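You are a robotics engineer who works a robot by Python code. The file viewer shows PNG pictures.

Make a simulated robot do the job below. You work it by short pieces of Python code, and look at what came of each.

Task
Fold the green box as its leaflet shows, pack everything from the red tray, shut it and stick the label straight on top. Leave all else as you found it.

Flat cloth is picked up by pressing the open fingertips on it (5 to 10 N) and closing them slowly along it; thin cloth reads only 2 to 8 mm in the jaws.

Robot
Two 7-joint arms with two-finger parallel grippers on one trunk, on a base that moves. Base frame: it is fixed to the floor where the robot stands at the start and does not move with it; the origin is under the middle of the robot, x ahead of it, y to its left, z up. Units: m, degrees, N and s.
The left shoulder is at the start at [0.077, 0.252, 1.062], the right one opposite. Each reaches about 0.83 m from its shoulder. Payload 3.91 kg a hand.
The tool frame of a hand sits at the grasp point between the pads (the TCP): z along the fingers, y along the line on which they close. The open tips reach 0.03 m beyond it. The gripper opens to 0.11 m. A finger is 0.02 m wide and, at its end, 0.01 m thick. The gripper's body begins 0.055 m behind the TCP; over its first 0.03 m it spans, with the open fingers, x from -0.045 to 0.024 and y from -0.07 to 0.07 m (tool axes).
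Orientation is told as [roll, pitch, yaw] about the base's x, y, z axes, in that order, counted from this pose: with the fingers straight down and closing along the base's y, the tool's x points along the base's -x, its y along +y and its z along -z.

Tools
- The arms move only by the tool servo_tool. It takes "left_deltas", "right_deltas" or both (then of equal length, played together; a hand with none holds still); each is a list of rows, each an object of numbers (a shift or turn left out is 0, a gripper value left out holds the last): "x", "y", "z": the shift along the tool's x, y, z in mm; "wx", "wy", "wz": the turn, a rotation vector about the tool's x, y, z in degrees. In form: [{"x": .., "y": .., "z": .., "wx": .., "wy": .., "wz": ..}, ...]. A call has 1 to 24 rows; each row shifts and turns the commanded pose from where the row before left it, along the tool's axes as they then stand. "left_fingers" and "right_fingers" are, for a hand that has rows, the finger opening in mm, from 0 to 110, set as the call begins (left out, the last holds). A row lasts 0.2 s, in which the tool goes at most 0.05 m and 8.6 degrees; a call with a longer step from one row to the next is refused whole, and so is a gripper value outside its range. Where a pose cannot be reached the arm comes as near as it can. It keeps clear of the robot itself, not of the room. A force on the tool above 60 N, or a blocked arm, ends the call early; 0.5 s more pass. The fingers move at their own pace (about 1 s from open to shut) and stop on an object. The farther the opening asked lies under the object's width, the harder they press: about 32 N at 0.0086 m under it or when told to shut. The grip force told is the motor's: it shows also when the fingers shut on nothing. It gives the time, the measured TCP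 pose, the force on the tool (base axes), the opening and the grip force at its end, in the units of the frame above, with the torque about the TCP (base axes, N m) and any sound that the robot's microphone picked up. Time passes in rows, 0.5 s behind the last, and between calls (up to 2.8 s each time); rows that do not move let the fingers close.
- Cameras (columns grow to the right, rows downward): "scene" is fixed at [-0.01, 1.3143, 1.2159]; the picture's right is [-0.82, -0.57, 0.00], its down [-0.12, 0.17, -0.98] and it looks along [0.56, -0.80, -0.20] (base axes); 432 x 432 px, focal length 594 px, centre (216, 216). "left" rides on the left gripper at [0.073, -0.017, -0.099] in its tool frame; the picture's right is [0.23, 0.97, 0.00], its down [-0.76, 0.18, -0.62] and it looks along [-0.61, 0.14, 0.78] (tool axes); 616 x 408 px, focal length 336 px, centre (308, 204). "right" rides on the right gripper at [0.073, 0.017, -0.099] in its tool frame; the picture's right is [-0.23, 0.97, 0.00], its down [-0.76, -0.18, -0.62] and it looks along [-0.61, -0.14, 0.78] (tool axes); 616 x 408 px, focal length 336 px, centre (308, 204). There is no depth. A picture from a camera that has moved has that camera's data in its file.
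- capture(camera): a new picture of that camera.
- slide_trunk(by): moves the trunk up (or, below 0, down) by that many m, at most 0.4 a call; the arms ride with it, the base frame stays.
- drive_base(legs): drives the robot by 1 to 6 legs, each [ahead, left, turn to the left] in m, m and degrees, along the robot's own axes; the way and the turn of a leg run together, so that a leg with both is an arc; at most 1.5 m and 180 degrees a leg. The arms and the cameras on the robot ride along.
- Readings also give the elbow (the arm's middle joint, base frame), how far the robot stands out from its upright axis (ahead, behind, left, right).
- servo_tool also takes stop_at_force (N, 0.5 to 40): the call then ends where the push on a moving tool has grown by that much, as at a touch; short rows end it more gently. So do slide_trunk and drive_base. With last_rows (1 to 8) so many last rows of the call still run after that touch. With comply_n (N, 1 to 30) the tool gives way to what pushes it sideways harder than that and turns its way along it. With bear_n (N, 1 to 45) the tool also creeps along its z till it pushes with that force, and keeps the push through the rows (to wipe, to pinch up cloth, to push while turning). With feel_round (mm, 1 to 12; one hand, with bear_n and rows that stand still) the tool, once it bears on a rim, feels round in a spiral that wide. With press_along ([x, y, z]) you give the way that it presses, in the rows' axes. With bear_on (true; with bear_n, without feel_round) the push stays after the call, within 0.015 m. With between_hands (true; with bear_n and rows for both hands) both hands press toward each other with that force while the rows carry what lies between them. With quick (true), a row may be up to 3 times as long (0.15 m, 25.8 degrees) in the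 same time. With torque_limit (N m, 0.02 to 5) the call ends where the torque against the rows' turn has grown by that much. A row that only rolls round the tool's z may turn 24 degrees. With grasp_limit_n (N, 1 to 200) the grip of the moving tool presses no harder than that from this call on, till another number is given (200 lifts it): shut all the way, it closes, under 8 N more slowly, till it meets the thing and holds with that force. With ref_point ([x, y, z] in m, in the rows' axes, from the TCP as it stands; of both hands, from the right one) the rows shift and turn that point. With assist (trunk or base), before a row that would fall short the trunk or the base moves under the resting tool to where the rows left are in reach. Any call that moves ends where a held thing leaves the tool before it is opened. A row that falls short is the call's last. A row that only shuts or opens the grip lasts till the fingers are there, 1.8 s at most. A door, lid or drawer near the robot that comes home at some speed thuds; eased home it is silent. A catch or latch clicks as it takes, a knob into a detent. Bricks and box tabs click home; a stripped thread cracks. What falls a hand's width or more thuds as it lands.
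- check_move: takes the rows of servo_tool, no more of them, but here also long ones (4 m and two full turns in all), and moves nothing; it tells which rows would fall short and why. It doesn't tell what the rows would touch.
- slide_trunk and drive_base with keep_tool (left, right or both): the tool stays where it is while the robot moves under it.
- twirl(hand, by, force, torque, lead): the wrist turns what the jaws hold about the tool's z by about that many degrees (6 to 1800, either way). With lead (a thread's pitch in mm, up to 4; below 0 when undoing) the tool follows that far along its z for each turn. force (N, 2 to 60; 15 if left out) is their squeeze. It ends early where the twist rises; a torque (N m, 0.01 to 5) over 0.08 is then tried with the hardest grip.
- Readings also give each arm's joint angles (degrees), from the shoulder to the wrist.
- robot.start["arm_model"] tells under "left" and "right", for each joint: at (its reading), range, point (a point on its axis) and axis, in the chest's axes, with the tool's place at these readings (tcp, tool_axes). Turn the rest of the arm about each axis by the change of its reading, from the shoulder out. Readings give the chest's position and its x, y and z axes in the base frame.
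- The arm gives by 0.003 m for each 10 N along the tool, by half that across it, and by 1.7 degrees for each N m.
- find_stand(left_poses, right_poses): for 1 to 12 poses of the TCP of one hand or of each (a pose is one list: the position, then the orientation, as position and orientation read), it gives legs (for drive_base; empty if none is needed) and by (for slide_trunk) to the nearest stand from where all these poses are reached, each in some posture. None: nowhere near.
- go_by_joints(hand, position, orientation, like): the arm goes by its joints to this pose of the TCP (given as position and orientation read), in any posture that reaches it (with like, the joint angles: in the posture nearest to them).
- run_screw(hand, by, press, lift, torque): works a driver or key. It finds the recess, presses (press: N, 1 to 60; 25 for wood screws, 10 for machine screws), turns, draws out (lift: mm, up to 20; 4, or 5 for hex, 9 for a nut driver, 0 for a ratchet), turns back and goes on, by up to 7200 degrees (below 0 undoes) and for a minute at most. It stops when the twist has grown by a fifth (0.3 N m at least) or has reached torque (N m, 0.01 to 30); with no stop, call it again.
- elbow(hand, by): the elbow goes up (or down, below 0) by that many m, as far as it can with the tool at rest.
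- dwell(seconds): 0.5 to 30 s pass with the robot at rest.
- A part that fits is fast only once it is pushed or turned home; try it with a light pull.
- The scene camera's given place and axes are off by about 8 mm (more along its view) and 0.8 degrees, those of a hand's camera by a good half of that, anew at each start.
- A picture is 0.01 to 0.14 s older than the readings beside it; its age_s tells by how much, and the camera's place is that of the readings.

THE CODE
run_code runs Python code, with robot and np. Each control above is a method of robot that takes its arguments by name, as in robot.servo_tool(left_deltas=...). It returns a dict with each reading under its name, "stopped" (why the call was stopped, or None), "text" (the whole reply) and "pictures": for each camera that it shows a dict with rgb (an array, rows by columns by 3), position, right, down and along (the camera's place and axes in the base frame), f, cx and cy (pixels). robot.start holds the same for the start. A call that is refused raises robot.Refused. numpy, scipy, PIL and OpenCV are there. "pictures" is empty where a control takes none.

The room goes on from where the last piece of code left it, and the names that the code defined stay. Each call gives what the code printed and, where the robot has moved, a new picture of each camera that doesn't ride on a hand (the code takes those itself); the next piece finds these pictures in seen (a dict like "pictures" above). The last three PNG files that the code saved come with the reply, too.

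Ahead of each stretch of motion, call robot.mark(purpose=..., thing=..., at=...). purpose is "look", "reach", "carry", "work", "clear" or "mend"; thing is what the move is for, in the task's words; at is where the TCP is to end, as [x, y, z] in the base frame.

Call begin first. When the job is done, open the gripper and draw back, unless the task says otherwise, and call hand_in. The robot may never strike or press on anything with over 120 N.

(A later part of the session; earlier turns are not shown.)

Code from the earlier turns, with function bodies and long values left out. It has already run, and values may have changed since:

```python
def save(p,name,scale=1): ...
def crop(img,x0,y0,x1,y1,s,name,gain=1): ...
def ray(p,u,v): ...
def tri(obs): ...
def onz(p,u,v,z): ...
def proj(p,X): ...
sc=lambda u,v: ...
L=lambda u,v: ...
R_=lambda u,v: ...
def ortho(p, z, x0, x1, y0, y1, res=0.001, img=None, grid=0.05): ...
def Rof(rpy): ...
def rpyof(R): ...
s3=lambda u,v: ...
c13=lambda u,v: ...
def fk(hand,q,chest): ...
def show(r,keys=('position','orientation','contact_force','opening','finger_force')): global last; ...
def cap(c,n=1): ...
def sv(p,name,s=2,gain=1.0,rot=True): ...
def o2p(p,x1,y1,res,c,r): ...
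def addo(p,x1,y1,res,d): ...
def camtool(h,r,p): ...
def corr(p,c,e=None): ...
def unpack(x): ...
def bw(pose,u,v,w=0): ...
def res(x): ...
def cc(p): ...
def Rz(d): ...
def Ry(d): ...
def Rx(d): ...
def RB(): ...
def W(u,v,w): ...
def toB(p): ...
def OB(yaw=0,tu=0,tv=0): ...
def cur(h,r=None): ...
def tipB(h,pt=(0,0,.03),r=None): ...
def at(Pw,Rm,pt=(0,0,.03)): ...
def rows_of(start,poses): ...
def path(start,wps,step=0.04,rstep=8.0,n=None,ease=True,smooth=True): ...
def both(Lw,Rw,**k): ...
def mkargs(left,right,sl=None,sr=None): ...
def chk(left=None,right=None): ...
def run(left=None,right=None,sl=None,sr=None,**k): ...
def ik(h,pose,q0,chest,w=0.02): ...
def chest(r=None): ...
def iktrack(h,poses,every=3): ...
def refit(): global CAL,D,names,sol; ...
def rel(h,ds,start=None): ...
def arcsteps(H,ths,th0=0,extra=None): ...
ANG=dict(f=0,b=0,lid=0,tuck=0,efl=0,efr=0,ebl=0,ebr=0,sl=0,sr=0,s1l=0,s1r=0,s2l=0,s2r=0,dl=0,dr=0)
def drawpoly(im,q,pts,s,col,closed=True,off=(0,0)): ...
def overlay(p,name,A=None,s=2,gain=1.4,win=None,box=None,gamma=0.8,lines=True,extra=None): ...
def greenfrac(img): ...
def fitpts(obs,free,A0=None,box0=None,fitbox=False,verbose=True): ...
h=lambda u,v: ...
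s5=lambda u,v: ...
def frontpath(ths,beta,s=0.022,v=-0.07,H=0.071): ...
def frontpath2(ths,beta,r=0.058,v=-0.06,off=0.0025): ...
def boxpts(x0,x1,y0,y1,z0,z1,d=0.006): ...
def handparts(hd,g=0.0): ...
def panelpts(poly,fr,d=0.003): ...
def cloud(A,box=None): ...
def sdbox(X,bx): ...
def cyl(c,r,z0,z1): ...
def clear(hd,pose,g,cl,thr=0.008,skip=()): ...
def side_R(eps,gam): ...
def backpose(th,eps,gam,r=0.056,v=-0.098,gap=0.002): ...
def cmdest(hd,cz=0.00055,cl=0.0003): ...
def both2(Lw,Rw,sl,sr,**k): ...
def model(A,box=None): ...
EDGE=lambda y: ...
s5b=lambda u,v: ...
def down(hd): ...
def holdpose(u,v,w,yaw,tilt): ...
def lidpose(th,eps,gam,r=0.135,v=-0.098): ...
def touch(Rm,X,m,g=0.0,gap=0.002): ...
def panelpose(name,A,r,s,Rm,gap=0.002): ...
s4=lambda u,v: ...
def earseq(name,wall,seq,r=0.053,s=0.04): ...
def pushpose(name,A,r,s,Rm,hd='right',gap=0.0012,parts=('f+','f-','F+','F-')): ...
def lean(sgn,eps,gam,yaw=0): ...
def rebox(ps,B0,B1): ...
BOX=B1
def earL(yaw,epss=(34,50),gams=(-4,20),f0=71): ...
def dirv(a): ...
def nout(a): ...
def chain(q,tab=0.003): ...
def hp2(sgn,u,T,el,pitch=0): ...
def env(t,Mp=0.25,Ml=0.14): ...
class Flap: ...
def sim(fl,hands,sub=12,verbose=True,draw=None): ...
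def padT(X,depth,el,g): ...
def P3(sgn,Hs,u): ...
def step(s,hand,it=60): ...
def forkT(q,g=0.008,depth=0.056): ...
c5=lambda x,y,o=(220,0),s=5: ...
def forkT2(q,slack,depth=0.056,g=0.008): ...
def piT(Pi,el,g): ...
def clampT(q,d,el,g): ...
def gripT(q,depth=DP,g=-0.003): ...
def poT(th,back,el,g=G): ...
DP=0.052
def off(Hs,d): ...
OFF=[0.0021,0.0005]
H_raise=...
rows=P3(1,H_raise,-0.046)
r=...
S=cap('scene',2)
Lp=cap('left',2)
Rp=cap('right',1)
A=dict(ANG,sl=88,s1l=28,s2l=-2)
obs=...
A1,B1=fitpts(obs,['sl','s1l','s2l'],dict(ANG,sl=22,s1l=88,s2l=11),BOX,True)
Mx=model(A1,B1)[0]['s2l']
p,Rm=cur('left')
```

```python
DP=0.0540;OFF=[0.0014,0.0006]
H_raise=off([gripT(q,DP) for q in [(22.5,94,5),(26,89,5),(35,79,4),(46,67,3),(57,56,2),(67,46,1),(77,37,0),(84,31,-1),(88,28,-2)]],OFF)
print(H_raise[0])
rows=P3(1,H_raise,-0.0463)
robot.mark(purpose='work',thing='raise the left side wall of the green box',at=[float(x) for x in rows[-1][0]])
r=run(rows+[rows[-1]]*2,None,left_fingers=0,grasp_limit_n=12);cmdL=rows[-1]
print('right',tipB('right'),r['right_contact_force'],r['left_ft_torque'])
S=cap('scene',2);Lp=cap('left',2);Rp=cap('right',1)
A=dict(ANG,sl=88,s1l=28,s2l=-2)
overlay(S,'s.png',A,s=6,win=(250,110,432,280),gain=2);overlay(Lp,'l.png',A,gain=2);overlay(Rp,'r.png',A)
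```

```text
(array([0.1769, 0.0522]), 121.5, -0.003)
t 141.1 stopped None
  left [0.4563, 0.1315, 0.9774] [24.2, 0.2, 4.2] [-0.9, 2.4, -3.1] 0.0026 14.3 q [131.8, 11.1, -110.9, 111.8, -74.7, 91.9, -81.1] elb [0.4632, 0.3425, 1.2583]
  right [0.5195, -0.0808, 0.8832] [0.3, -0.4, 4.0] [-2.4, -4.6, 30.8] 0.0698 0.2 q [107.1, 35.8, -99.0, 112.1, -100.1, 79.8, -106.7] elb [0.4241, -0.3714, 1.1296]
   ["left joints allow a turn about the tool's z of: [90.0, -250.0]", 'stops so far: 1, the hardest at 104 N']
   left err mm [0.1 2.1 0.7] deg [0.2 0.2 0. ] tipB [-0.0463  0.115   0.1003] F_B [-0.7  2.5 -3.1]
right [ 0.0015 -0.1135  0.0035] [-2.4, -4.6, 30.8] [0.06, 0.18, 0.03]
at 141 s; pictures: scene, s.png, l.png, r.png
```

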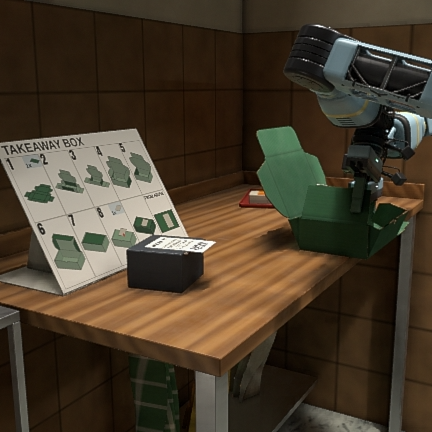

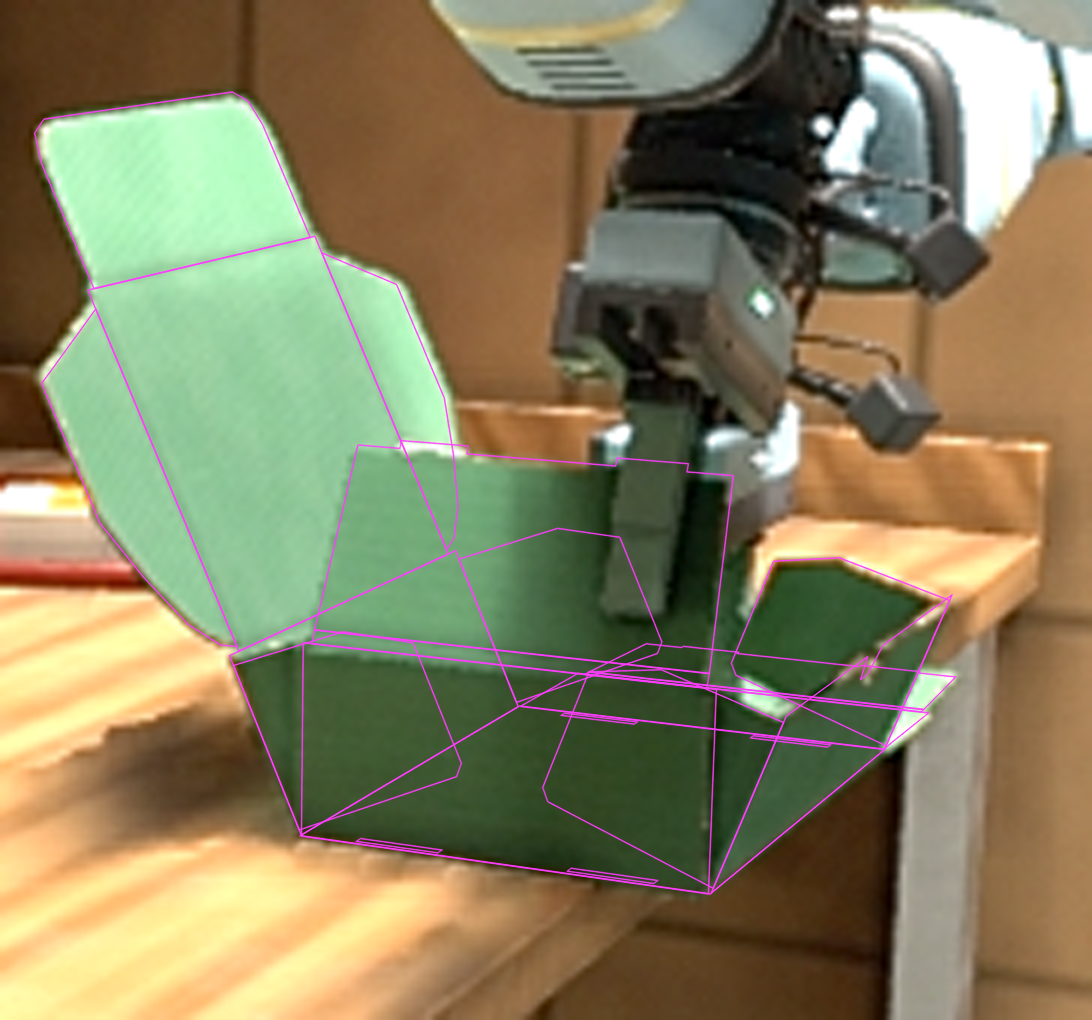

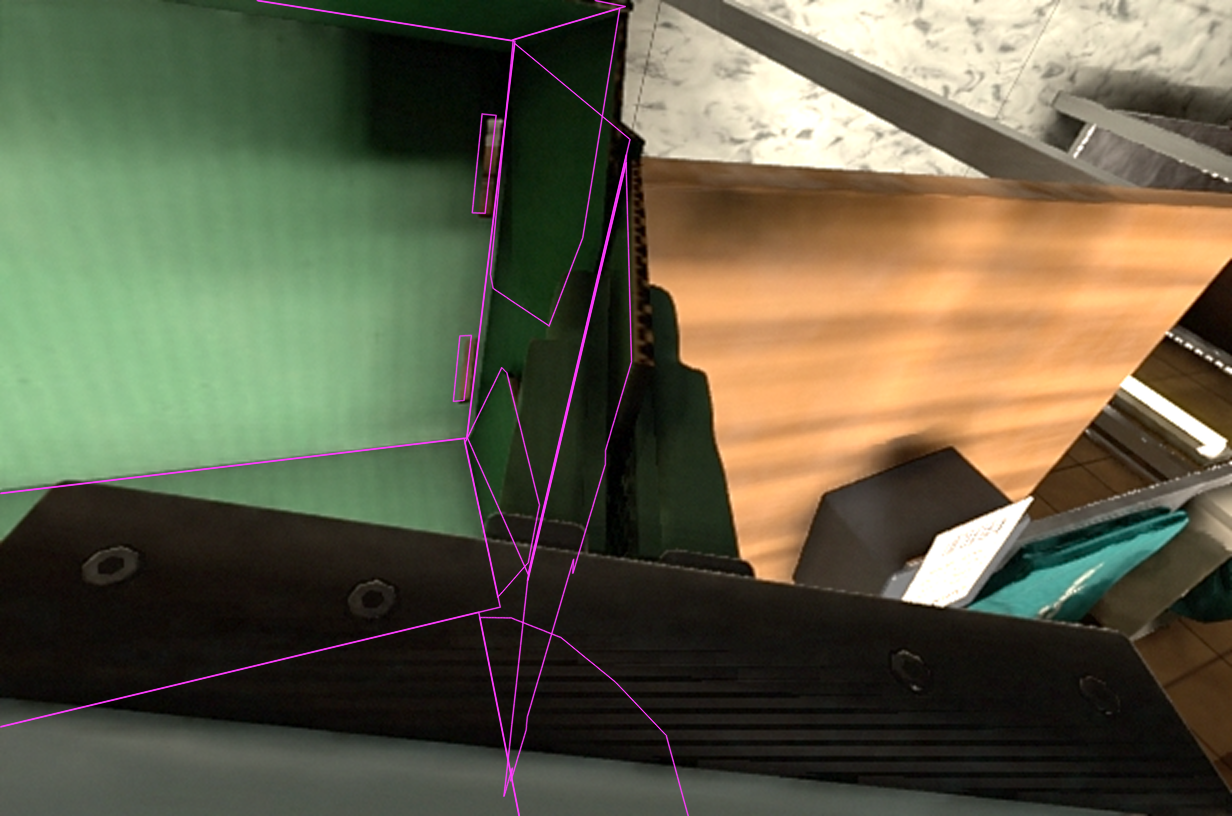

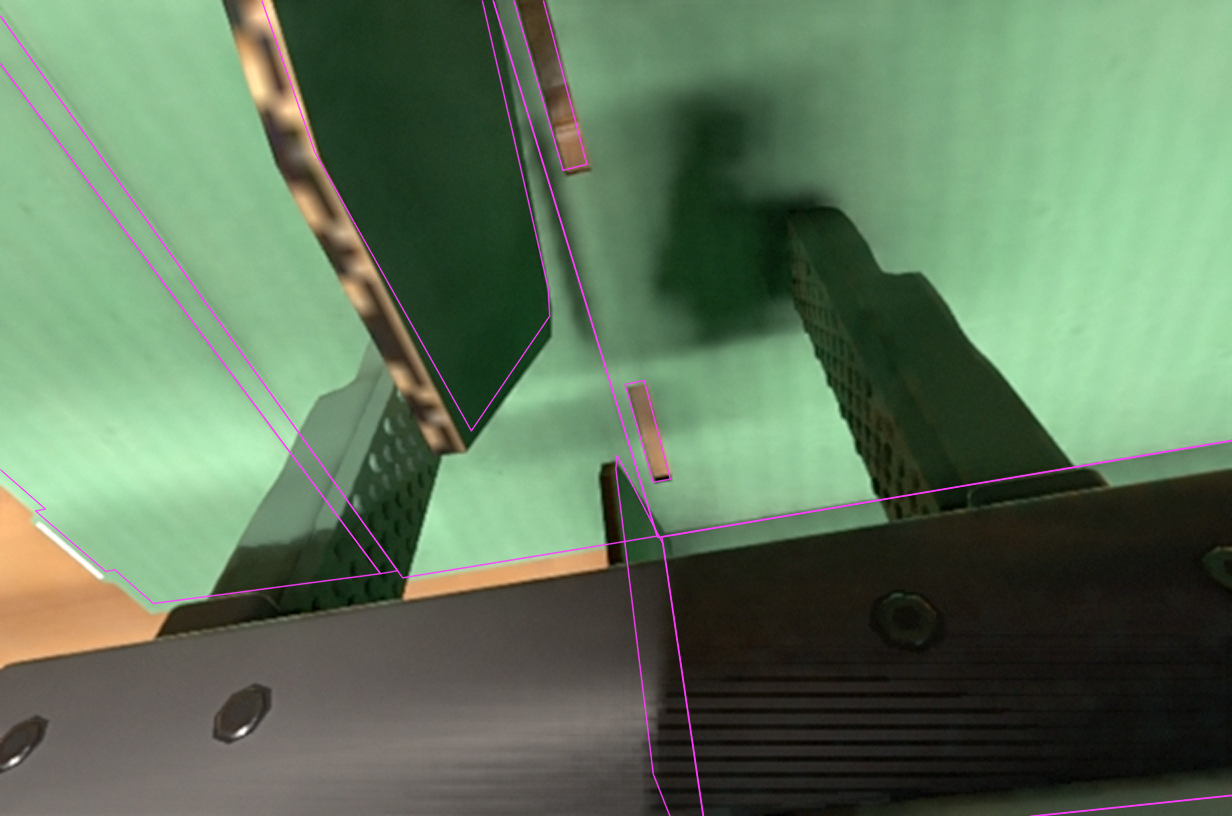

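```python
G=0.05
H_hop=[(np.array(T),el,G) for T,el in [((0.12,0.102),112),((0.138,0.11),105),((0.158,0.125),97),((0.181,0.146),89),((0.208,0.152),81),((0.228,0.14),73),((0.233,0.122),65),((0.229,0.104),57),((0.22,0.09),50),((0.213,0.083),46)]]
fl=Flap((88,28,-2),(88,98,12));fl.hand=(np.array([0.115,0.1003]),114,0.002)
sim(fl,[(np.array([0.115,0.1003]),114,0.03)]+H_hop,sub=16)
rows=P3(1,H_hop,[-0.046,-0.046,-0.044,-0.038,-0.03,-0.022,-0.015,-0.01,-0.006,-0.005])
print(robot.check_move(**mkargs(rows,None))['text'][:300])
robot.mark(purpose='reach',thing='outside of the left inner wall of the green box',at=[float(x) for x in rows[-1][0]])
r=run(rows,None,left_fingers=50);cmdL=rows[-1]
S=cap('scene',2);Lp=cap('left',2)
A=dict(ANG,sl=fl.q[0],s1l=fl.q[1],s2l=fl.q[2])
overlay(S,'s.png',A,s=6,win=(250,110,432,280),gain=2);overlay(Lp,'l.png',A,gain=2)
```

```text
0 T [115. 100.] el 114 g 30 q [67. 51.  1.] depth 38 {'o02': [-0.7, 0.4]}
1 T [120. 102.] el 112 g 50 q [58. 52.  1.] depth 30 {'op3': [-0.3, 0.2]}
2 T [138. 110.] el 105 g 50 q [48. 52.  0.] depth 19 {'op3': [-0.0, 0.0]}
3 T [158. 125.] el 97 g 50 q [46. 51.  0.] depth 8 {}
4 T [181. 146.] el 89 g 50 q [45. 51.  0.] depth -13 {}
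5 T [208. 152.] el 81 g 50 q [45. 50.  0.] depth -26 {}
6 T [228. 140.] el 73 g 50 q [44. 50.  0.] depth -25 {}
7 T [233. 122.] el 65 g 50 q [44. 50.  0.] depth -18 {}
8 T [229. 104.] el 57 g 50 q [44. 50.  0.] depth -9 {}
9 T [220.  90.] el 50 g 50 q [44. 50.  0.] depth -0 {}
10 T [213.  83.] el 46 g 50 q [43. 49.  0.] depth 5 {}
every row is in reach
t 143.6 stopped None
  left [0.4897, 0.2634, 0.9529] [-44.2, 0.1, 4.1] [0.2, 0.2, -1.2] 0.0501 0.1 q [112.8, 72.0, -104.5, 122.8, -64.3, 44.0, -141.7] elb [0.2735, 0.6129, 1.1597]
  right [0.5196, -0.0806, 0.8832] [0.0, -0.4, 4.0] [-2.8, -4.0, 30.3] 0.0697 0.1 q [106.8, 35.5, -99.3, 111.8, -100.3, 79.8, -106.7] elb [0.4244, -0.368, 1.1311]
   ["left joints allow a turn about the tool's z of: [30.0, -330.0]", 'stops so far: 1, the hardest at 104 N']
   left err mm [ 1.8 -2.  -1.4] deg [-0.2  0.1 -0.1] tipB [-0.0033  0.2109  0.0817] F_B [ 0.2  0.2 -1.2]
at 144 s; pictures: scene, s.png, l.png
```

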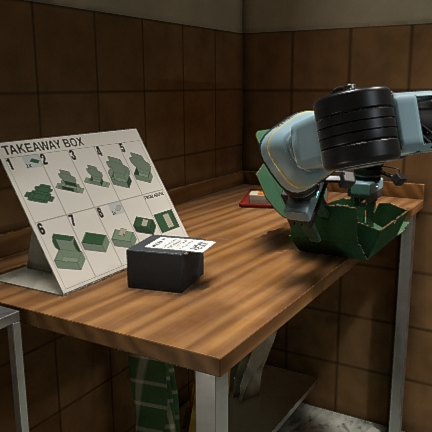

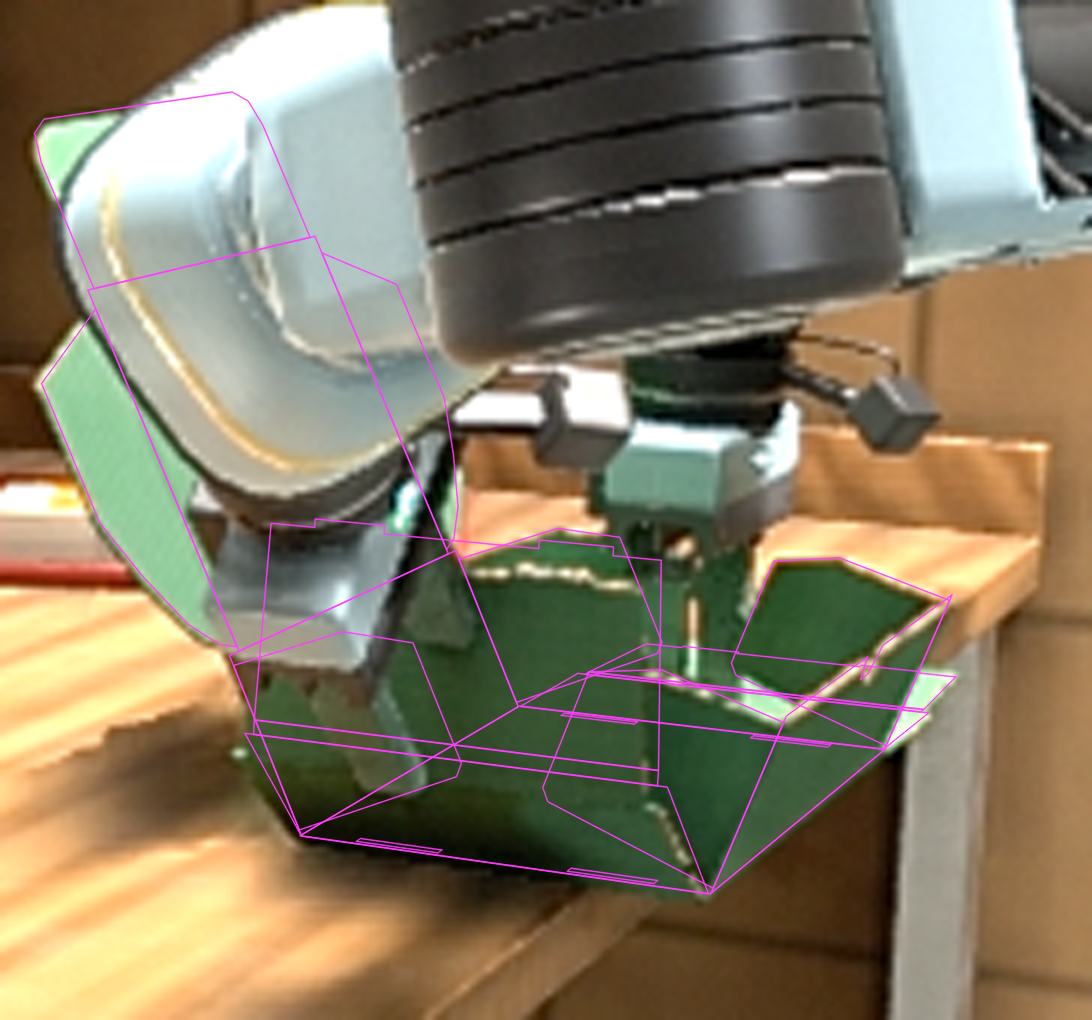

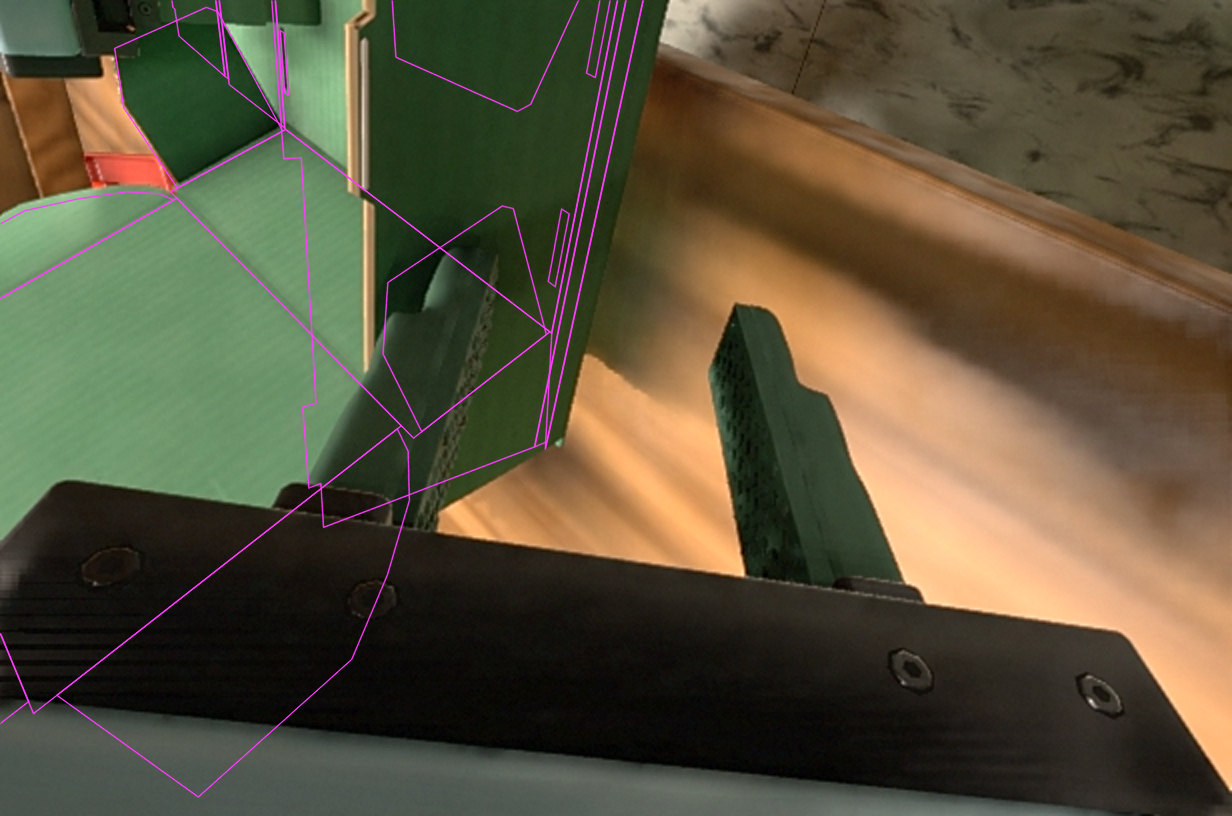

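```python
s6=lambda x,y:c5(x,y,(250,110),6)
A1,_=fitpts([(Lp,'sl',1,h(557,441)),(Lp,'s2l',6,h(363,200)),(Lp,'s2l',7,h(349,190)),(Lp,'s2l',8,h(346,25)),(S,'sl',1,s6(238,751)),(S,'sl',2,s6(655,803))],['sl','s1l'],dict(ANG,sl=38,s1l=48,s2l=1))
def pinT(q,d,el,g,corner):
    P=chain(q);ab=sum(q);X=P[2]+d*dirv(ab)+0.00075*nout(ab)
    return piT(X+0.0105*corner*nout(el),el,g)
T1=tipB('left')[1:]
H_cl=[(np.array([0.198,0.074]),43,G),(np.array([0.181,0.069]),41,G),(np.array([0.162,0.069]),40,G),(np.array([0.143,0.072]),40,G),(np.array([0.126,0.074]),43,G),(np.array([0.113,0.074]),48,G),(np.array([0.106,0.072]),55,G),(np.array([0.104,0.069]),63,G),(np.array([0.104,0.065]),71,G),(np.array([0.105,0.060]),78,G),(np.array([0.107,0.055]),84,G)]
for mup in (1.5,0.43):
    fl=Flap((A1['sl'],A1['s1l'],1),(78,98,12));fl.mup=mup;fl.hand=(T1,46,G)
    sim(fl,H_cl,draw='sim%d.png'%(mup>1))
```

```text
{'sl': np.float64(40.5), 's1l': np.float64(42.0)} box [0.5099 0.0324 0.0732 0.8497] 4.195447001558775 res [-0.3  4.7  0.8 -4.5  0.   1.9 -0.  -2.9  1.1 -1.   2.  -0.6]
0 T [198.  74.] el 43 g 50 q [41. 51.  1.] depth 19 {'i02': [-0.5, -0.2]}
1 T [181.  69.] el 41 g 50 q [47. 60.  2.] depth 14 {'i02': [-1.0, -0.9]}
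2 T [162.  69.] el 40 g 50 q [55. 67.  2.] depth 4 {'i02': [-1.3, -1.1]}
3 T [143.  72.] el 40 g 50 q [66. 67.  3.] depth -5 {'i12': [-1.7, -0.9]}
4 T [126.  74.] el 43 g 50 q [76. 68.  3.] depth -11 {'i12': [-1.9, -1.3]}
5 T [113.  74.] el 48 g 50 q [84. 69.  3.] depth -13 {'i12': [-2.1, -0.4]}
6 T [106.  72.] el 55 g 50 q [89. 71.  3.] depth -13 {'i12': [-1.6, -1.8]}
7 T [104.  69.] el 63 g 50 q [91. 78.  4.] depth -14 {'i12': [-1.4, -2.6]}
8 T [104.  65.] el 71 g 50 q [91. 87.  5.] depth -15 {'i12': [-1.1, -3.5]}
9 T [105.  60.] el 78 g 50 q [92. 97.  6.] depth -18 {'i12': [-0.8, -4.4]}
10 T [107.  55.] el 84 g 50 q [ 92. 108.   7.] depth -21 {'i12': [-0.8, -4.9]}
0 T [198.  74.] el 43 g 50 q [41. 51.  1.] depth 19 {'i02': [-0.5, -0.2]}
1 T [181.  69.] el 41 g 50 q [47. 60.  2.] depth 14 {'i02': [-1.0, -0.9]}
2 T [162.  69.] el 40 g 50 q [55. 67.  2.] depth 4 {'i02': [-1.3, -1.1]}
3 T [143.  72.] el 40 g 50 q [66. 67.  3.] depth -5 {'i12': [-1.7, -0.9]}
4 T [126.  74.] el 43 g 50 q [76. 68.  3.] depth -11 {'i12': [-1.9, -1.3]}
5 T [113.  74.] el 48 g 50 q [79. 75.  4.] depth -12 {'o00': [-0.2, 0.0], 'i12': [-1.6, -1.6]}
6 T [106.  72.] el 55 g 50 q [83. 78.  4.] depth -12 {'o00': [-0.9, 0.1], 'i12': [-0.9, -2.1]}
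7 T [104.  69.] el 63 g 50 q [84. 85.  5.] depth -12 {'i12': [-1.2, -2.5]}
8 T [104.  65.] el 71 g 50 q [84. 93.  6.] depth -12 {'i12': [-0.8, -3.1]}
9 T [105.  60.] el 78 g 50 q [ 83. 102.   7.] depth -12 {'i12': [-0.5, -3.4]}
10 T [107.  55.] el 84 g 50 q [ 79. 112.   7.] depth -10 {'op1': [-0.5, -0.1], 'i12': [0.1, -3.0]}
at 144 s; pictures: sim1.png, sim0.png
```

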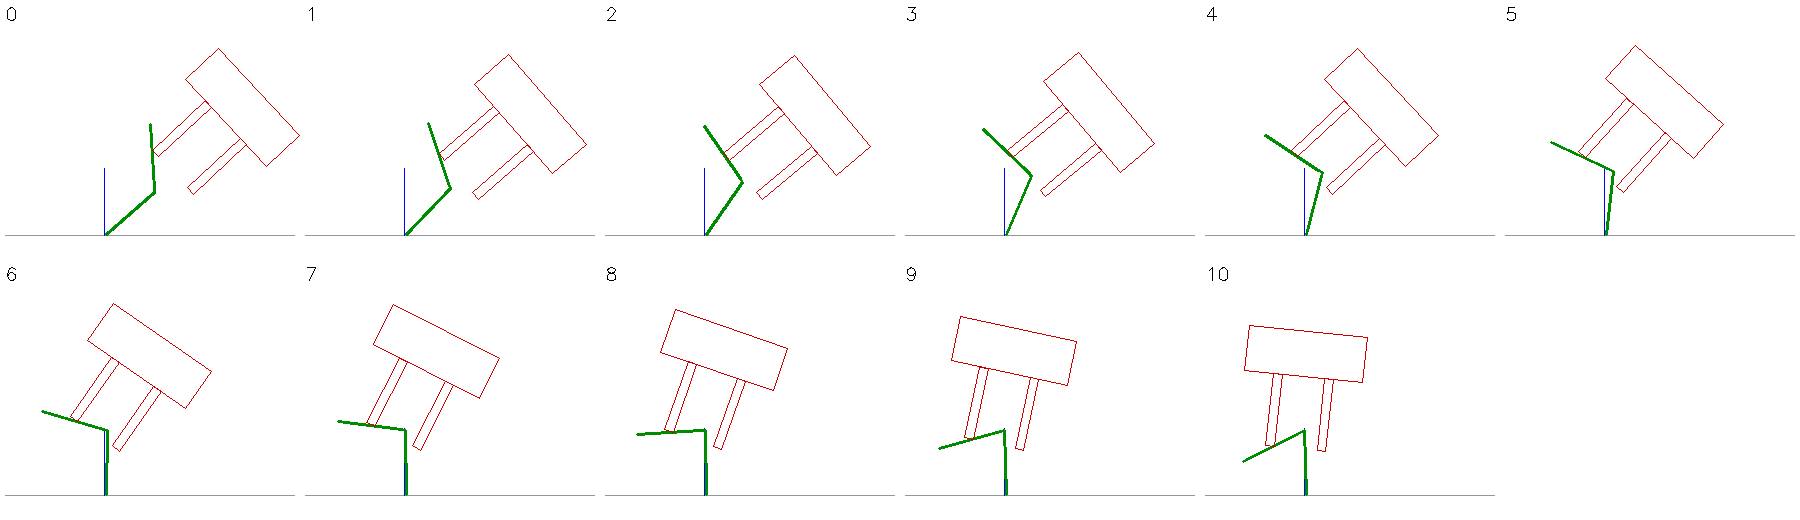

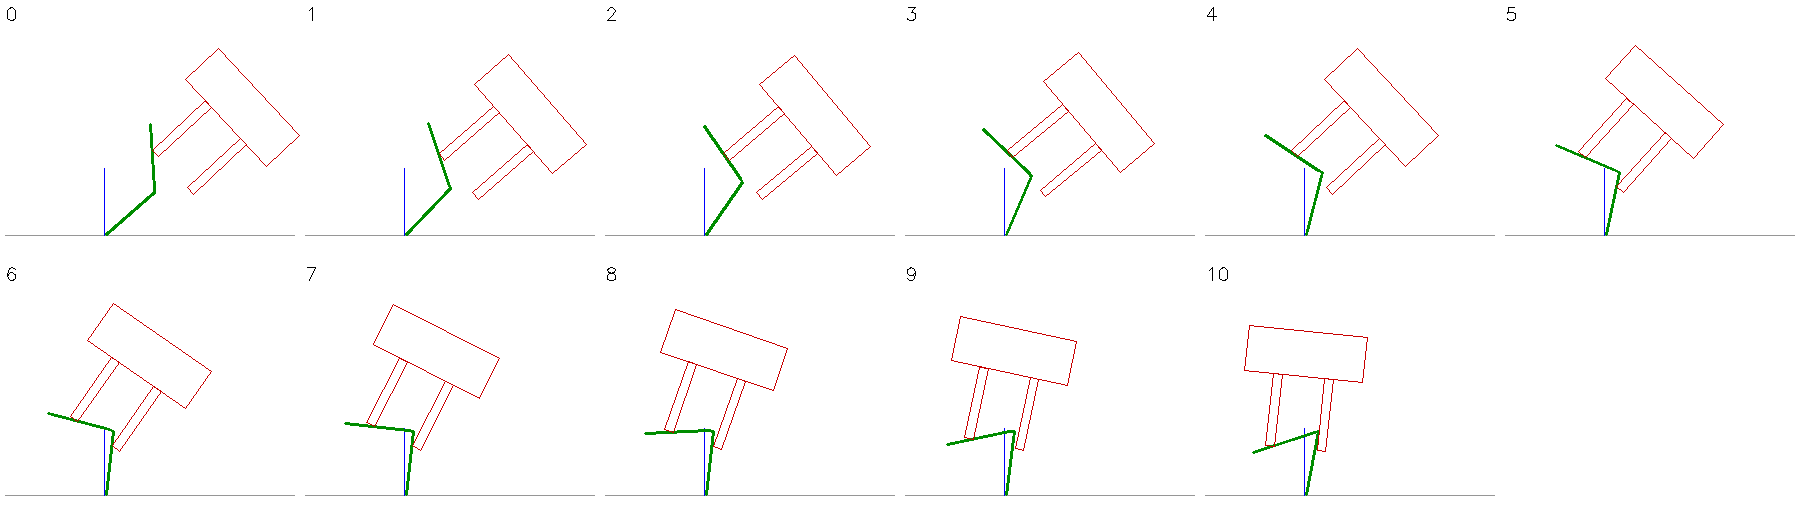

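```python
H_cl=[(np.array(T),el,G) for T,el in [((0.198,0.074),43),((0.181,0.069),41),((0.162,0.069),40),((0.143,0.072),40),((0.125,0.074),43),((0.111,0.0745),48),((0.104,0.0725),55),((0.102,0.069),63),((0.1015,0.065),71),((0.1025,0.060),78),((0.104,0.056),83)]]
rows=P3(1,H_cl,-0.003)
print(robot.check_move(**mkargs(rows,None))['text'][:300])
robot.mark(purpose='work',thing='roll the left inner wall of the green box over the ears',at=[float(x) for x in rows[-1][0]])
r=run(rows,None);cmdL=rows[-1]
print('right',tipB('right'),r['right_contact_force'],r['left_ft_torque'])
S=cap('scene',2);Lp=cap('left',2);Rp=cap('right',1)
A=dict(ANG,sl=90,s1l=105,s2l=7)
overlay(S,'s.png',A,s=6,win=(250,110,432,280),gain=2);overlay(Lp,'l.png',A,gain=2);overlay(Rp,'r.png',A)
```

```text
every row is in reach
t 146.1 stopped None
  left [0.4979, 0.1363, 0.9561] [-9.5, -0.9, 4.4] [-1.8, -2.0, 41.6] 0.0515 5.2 q [130.5, 30.7, -114.9, 118.0, -84.3, 59.7, -92.2] elb [0.4334, 0.452, 1.2475]
  right [0.5194, -0.0805, 0.8832] [0.2, -0.6, 4.0] [0.7, -3.6, 32.3] 0.0697 0.1 q [106.5, 35.2, -99.4, 111.3, -100.7, 79.5, -106.8] elb [0.4258, -0.3687, 1.1313]
   ["left joints allow a turn about the tool's z of: [80.0, -280.0]", 'stops so far: 1, the hardest at 104 N']
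   left err mm [-1.4 -3.2 20.6] deg [-2.4 -1.1  0.2] tipB [-0.0039  0.0995  0.0768] F_B [-1.9 -1.9 41.6]
right [ 0.0015 -0.1132  0.0035] [0.7, -3.6, 32.3] [-1.38, 0.2, -0.08]
at 146 s; pictures: scene, s.png, l.png, r.png
```

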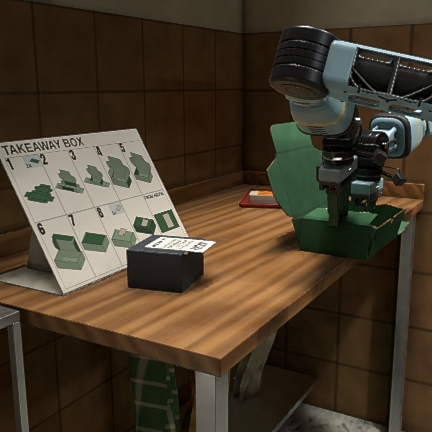

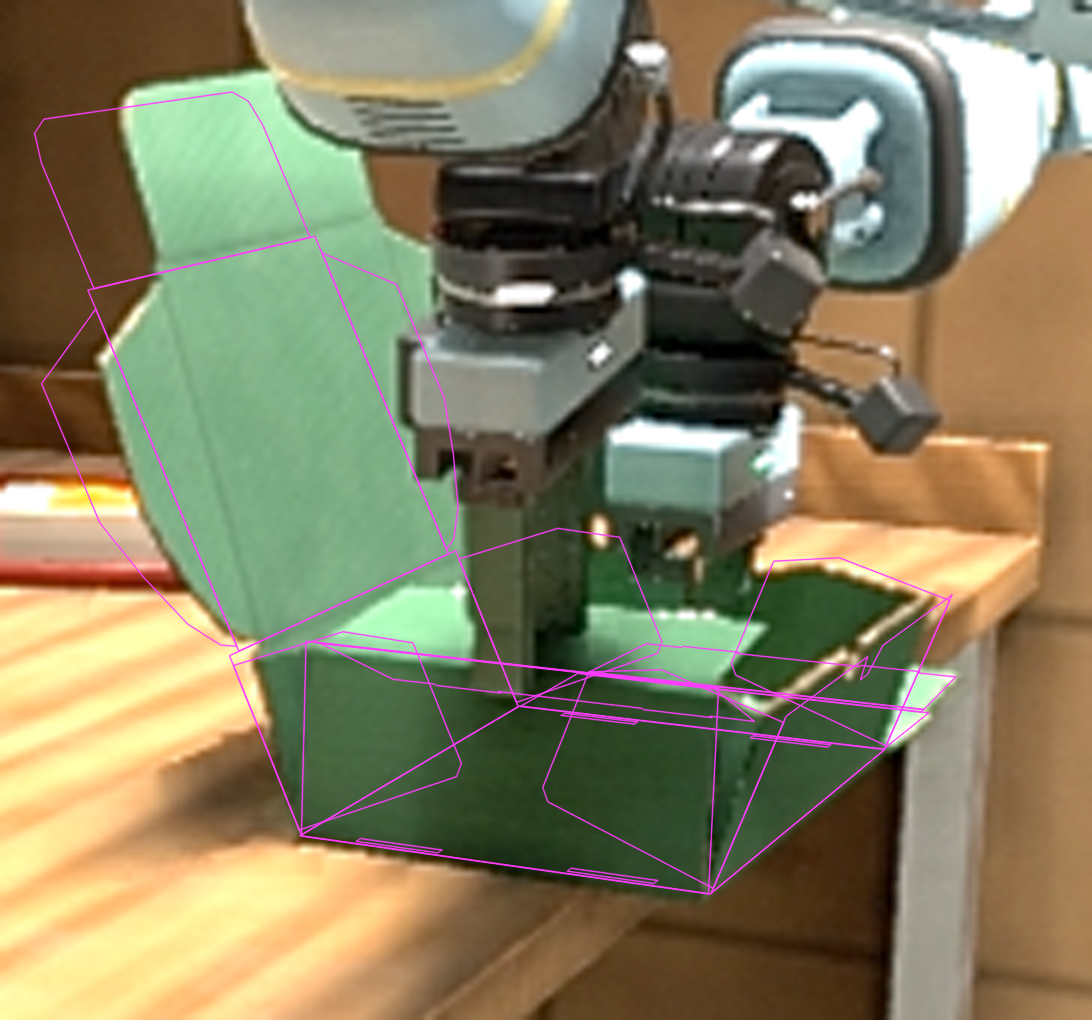

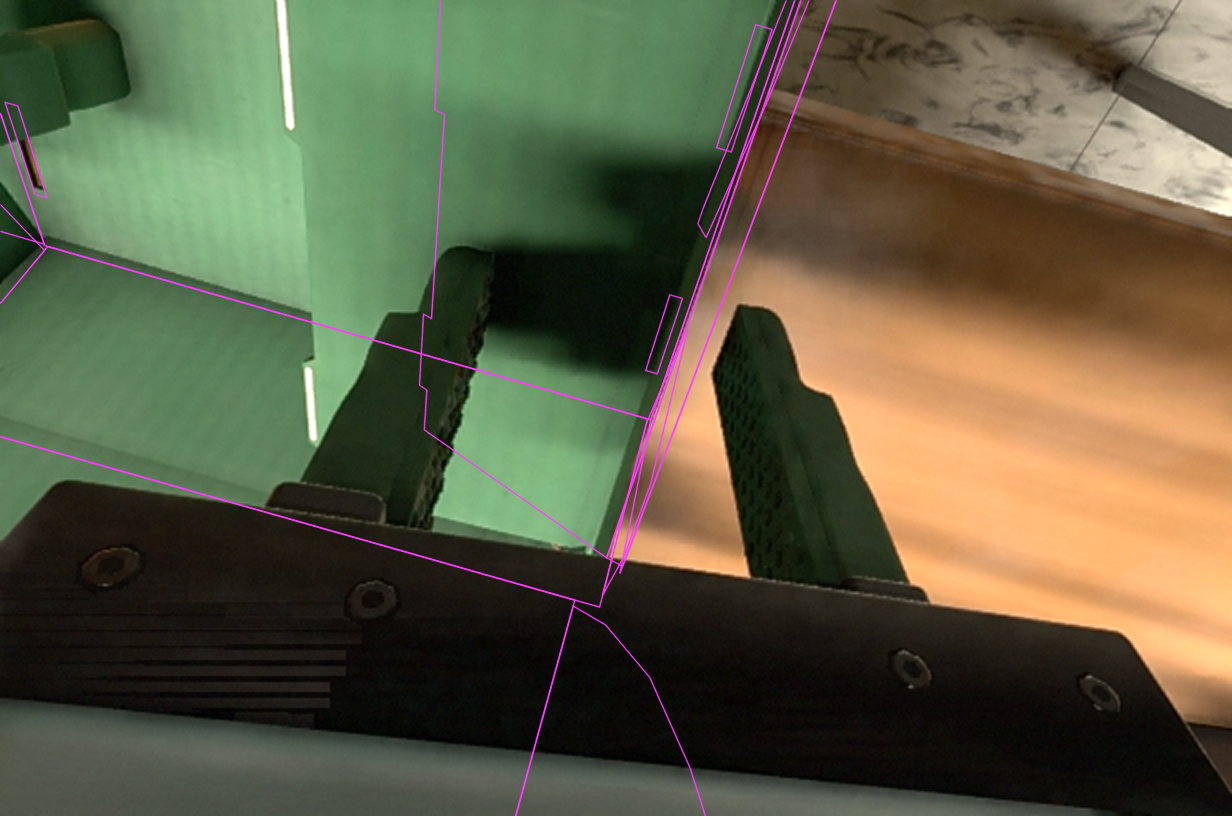

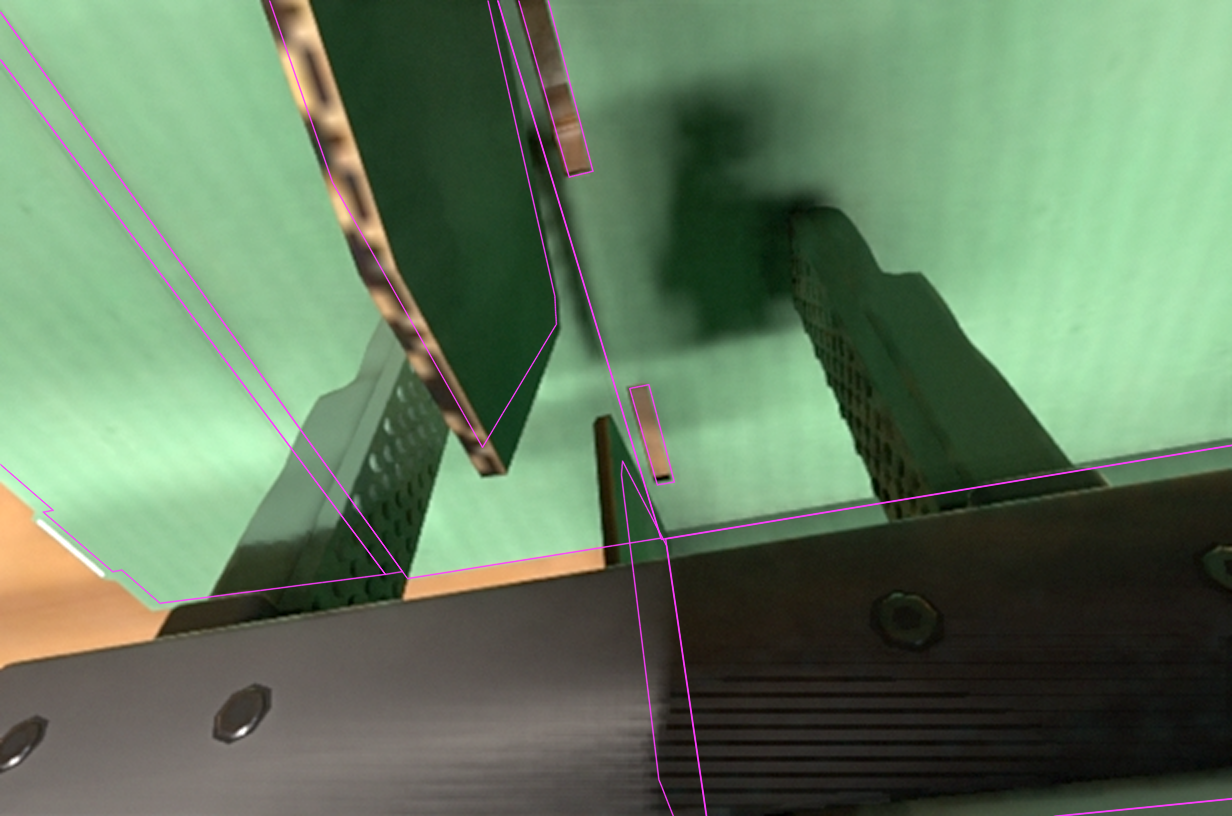

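```python
Lp=cap('left',4);S=cap('scene',4)
obs=[(Lp,'s2l',6,h(298,133)),(Lp,'s2l',7,h(286,128)),(Lp,'s2l',5,h(314,358)),(Lp,'s2l',4,h(303,361)),(S,'s2l',10,s6(766,626)),(S,'tuck',3,s6(122,98)),(S,'lid',1,s6(160,275)),(S,'f',1,s6(759,710)),(S,'f',6,s6(925,592)),(Lp,'s1l',0,h(600,548))]
A1,_=fitpts(obs,['sl','s1l','f','b'],dict(ANG,sl=91,s1l=80,s2l=8,f=78,b=74))
A1.update(ebl=125,efl=125)
overlay(S,'s.png',A1,s=10,win=(275,190,410,270),gain=2.5,lines=False);overlay(S,'s2.png',A1,s=10,win=(275,190,410,270),gain=2.5);overlay(Lp,'l.png',A1,s=8,win=(200,200,350,300),gain=1.8)
```

```text
{'sl': np.float64(98.9), 's1l': np.float64(70.2), 'f': np.float64(80.0), 'b': np.float64(72.0)} box [0.5099 0.0324 0.0732 0.8497] 4.195447001558775 res [ 0.8 -0.5 -0.9 -0.1  0.6  3.  -0.  -0.   1.4  0.8  0.2 -1.5 -1.7 -1.  -0.1 -0.5  0.5 -0.7 -7.5  2.5]
at 146 s; pictures: s.png, s2.png, l.png
```

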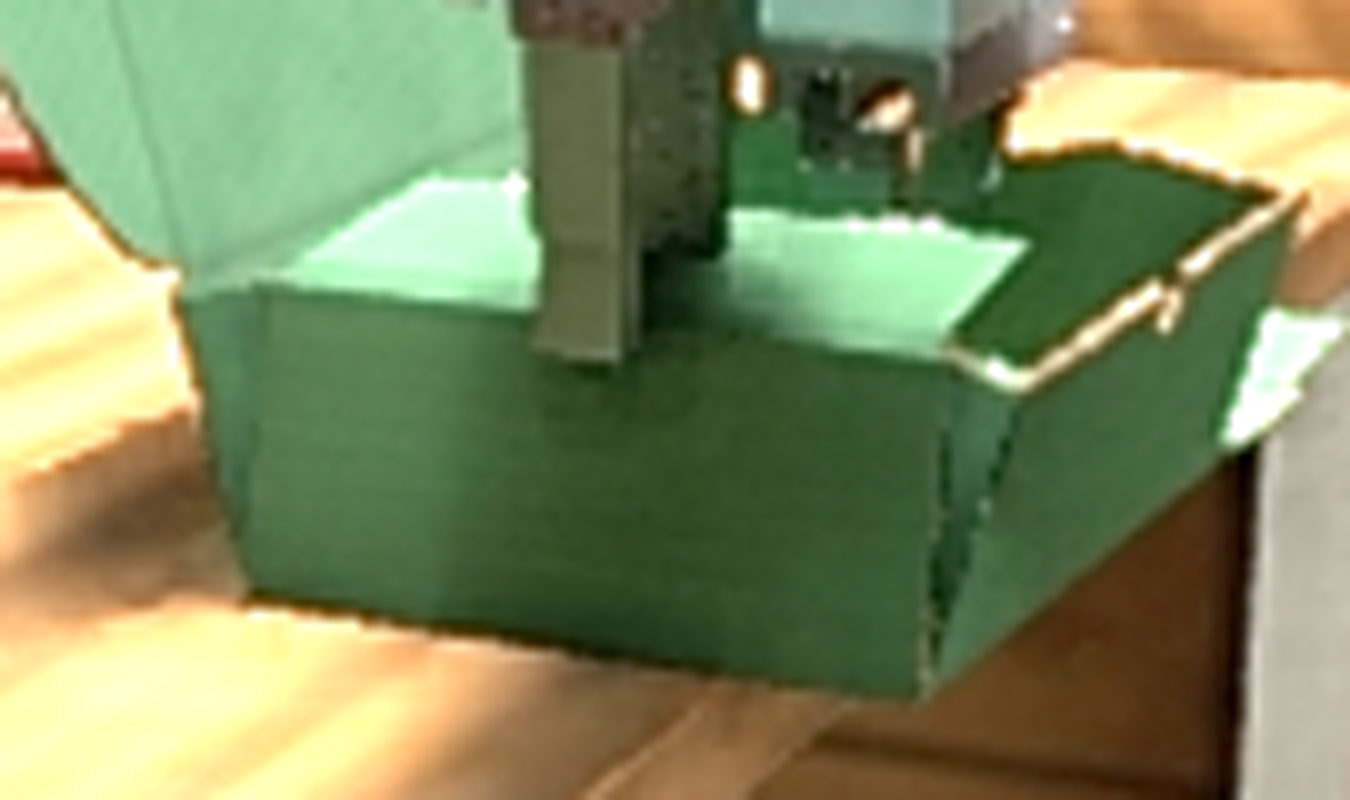

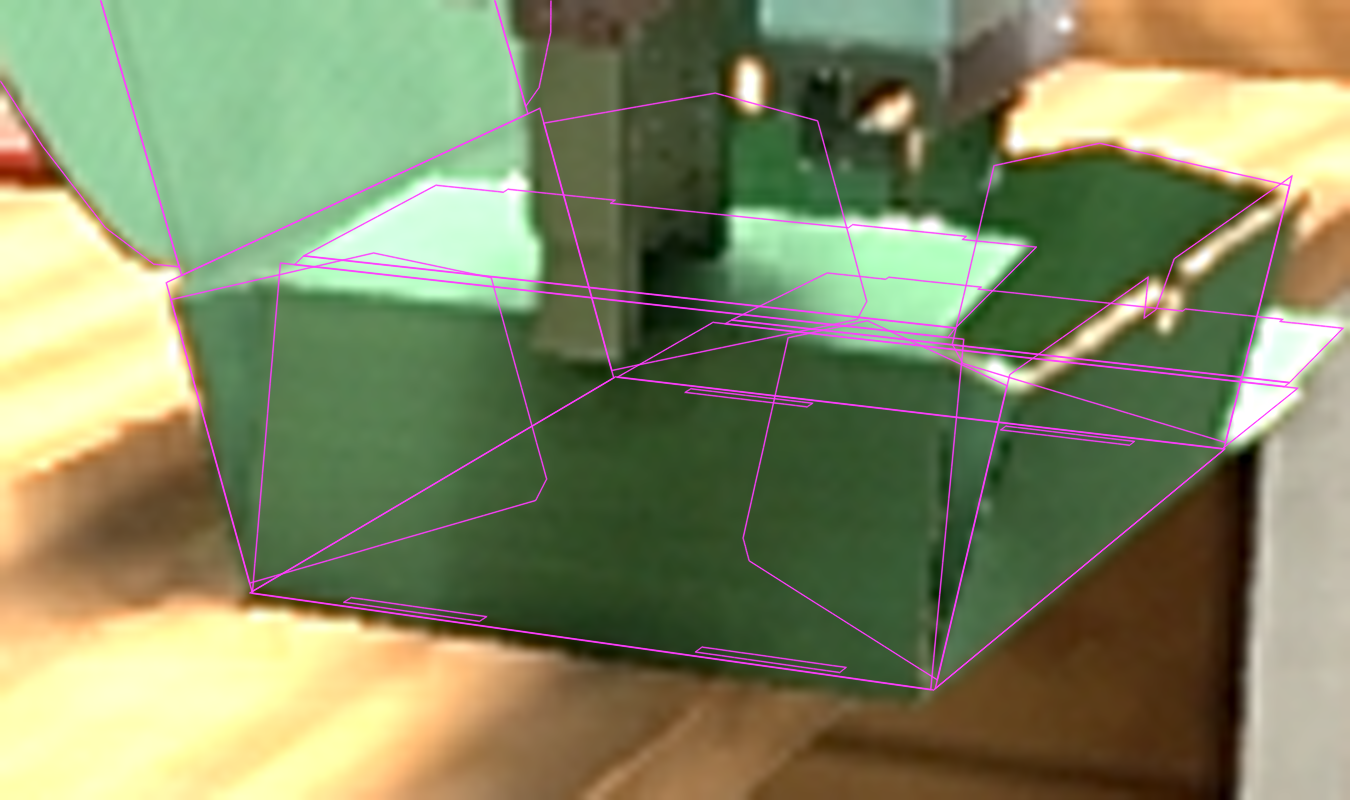

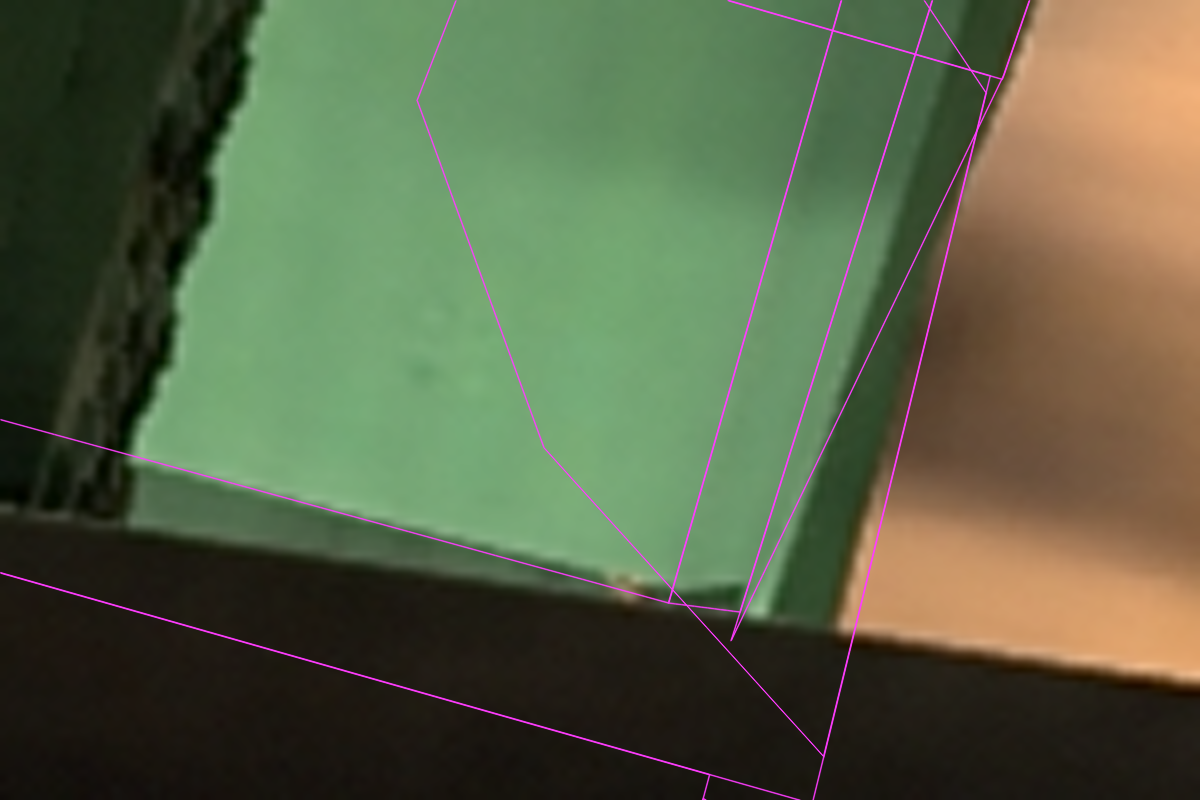

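```python
ANG.update(f=80,b=72,sl=97,s1l=60,s2l=20,ebl=121,efl=120)
Rp=cap('right',3)
A1,_=fitpts([(Rp,'ebr',2,h(611,416)),(Rp,'efr',3,h(508,472))],['ebr','efr'],ANG)
ANG.update(ebr=A1['ebr'],efr=A1['efr'])
print([np.round(toB(x),4) for x in model(ANG)[0]['ebr']])
hingeB=W(0.078,0,0.001)
def rotv(ps,ang,piv=hingeB):
    Q=RB()@Ry(ang)@RB().T;return (piv+Q@(ps[0]-piv),Q@ps[1])
gp=at(W(0.028,-0.119,0.0195),OB(0))
for d in (0,6,12,17):
    ps=rotv(gp,-min(d,13));A=dict(ANG,b=72+d)
    print(d,np.round(toB(ps[0]+ps[1]@[0,0,.03]),4),np.round(rpyof(ps[1])),clear('right',ps,0.003,cloud(A),0.012,skip=('base','sr')),clear('left',cur('left'),0.05,cloud(A),0.012,skip=('sl','s1l','s2l','ebl','efl')))
print(robot.check_move(**mkargs(None,[gp,rotv(gp,-6),rotv(gp,-13)]))['text'][:300])
overlay(Rp,'r.png',ANG)
```

```text
{'ebr': np.float64(90.4), 'efr': np.float64(86.1)} box [0.5099 0.0324 0.0732 0.8497] 4.195447001558775 res [ 0.2  7.2 -0.1 -2.8]
[array([ 0.0786, -0.1183,  0.0034]), array([ 0.0144, -0.1179,  0.0243]), array([ 0.0121, -0.1179,  0.0292]), array([ 0.0268, -0.1179,  0.0742]), array([ 0.0537, -0.118 ,  0.0788]), array([ 0.0992, -0.1183,  0.0666])]
0 [ 0.028  -0.119   0.0195] [0. 0. 4.] ['f+/ebr 0', 'f-/ebr 2', 'F+/ebr 0', 'F-/ebr 3'] []
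6 [ 0.0263 -0.119   0.0142] [ 0. -6.  4.] ['f+/ebr 0', 'f-/ebr 2', 'F+/ebr 0', 'F-/ebr 3'] []
12 [ 0.0252 -0.119   0.0087] [ -0. -12.   4.] ['f+/ebr 0', 'f+/table 7', 'f-/ebr 2', 'f-/table 7', 'F+/ebr 0', 'F-/ebr 3'] []
17 [ 0.0251 -0.119   0.0078] [ -0. -13.   4.] ['f+/ebr 0', 'f+/table 6', 'f-/ebr 2', 'f-/table 6', 'F+/ebr 0', 'F-/ebr 3'] []
every row is in reach
at 146 s; pictures: scene, r.png
```

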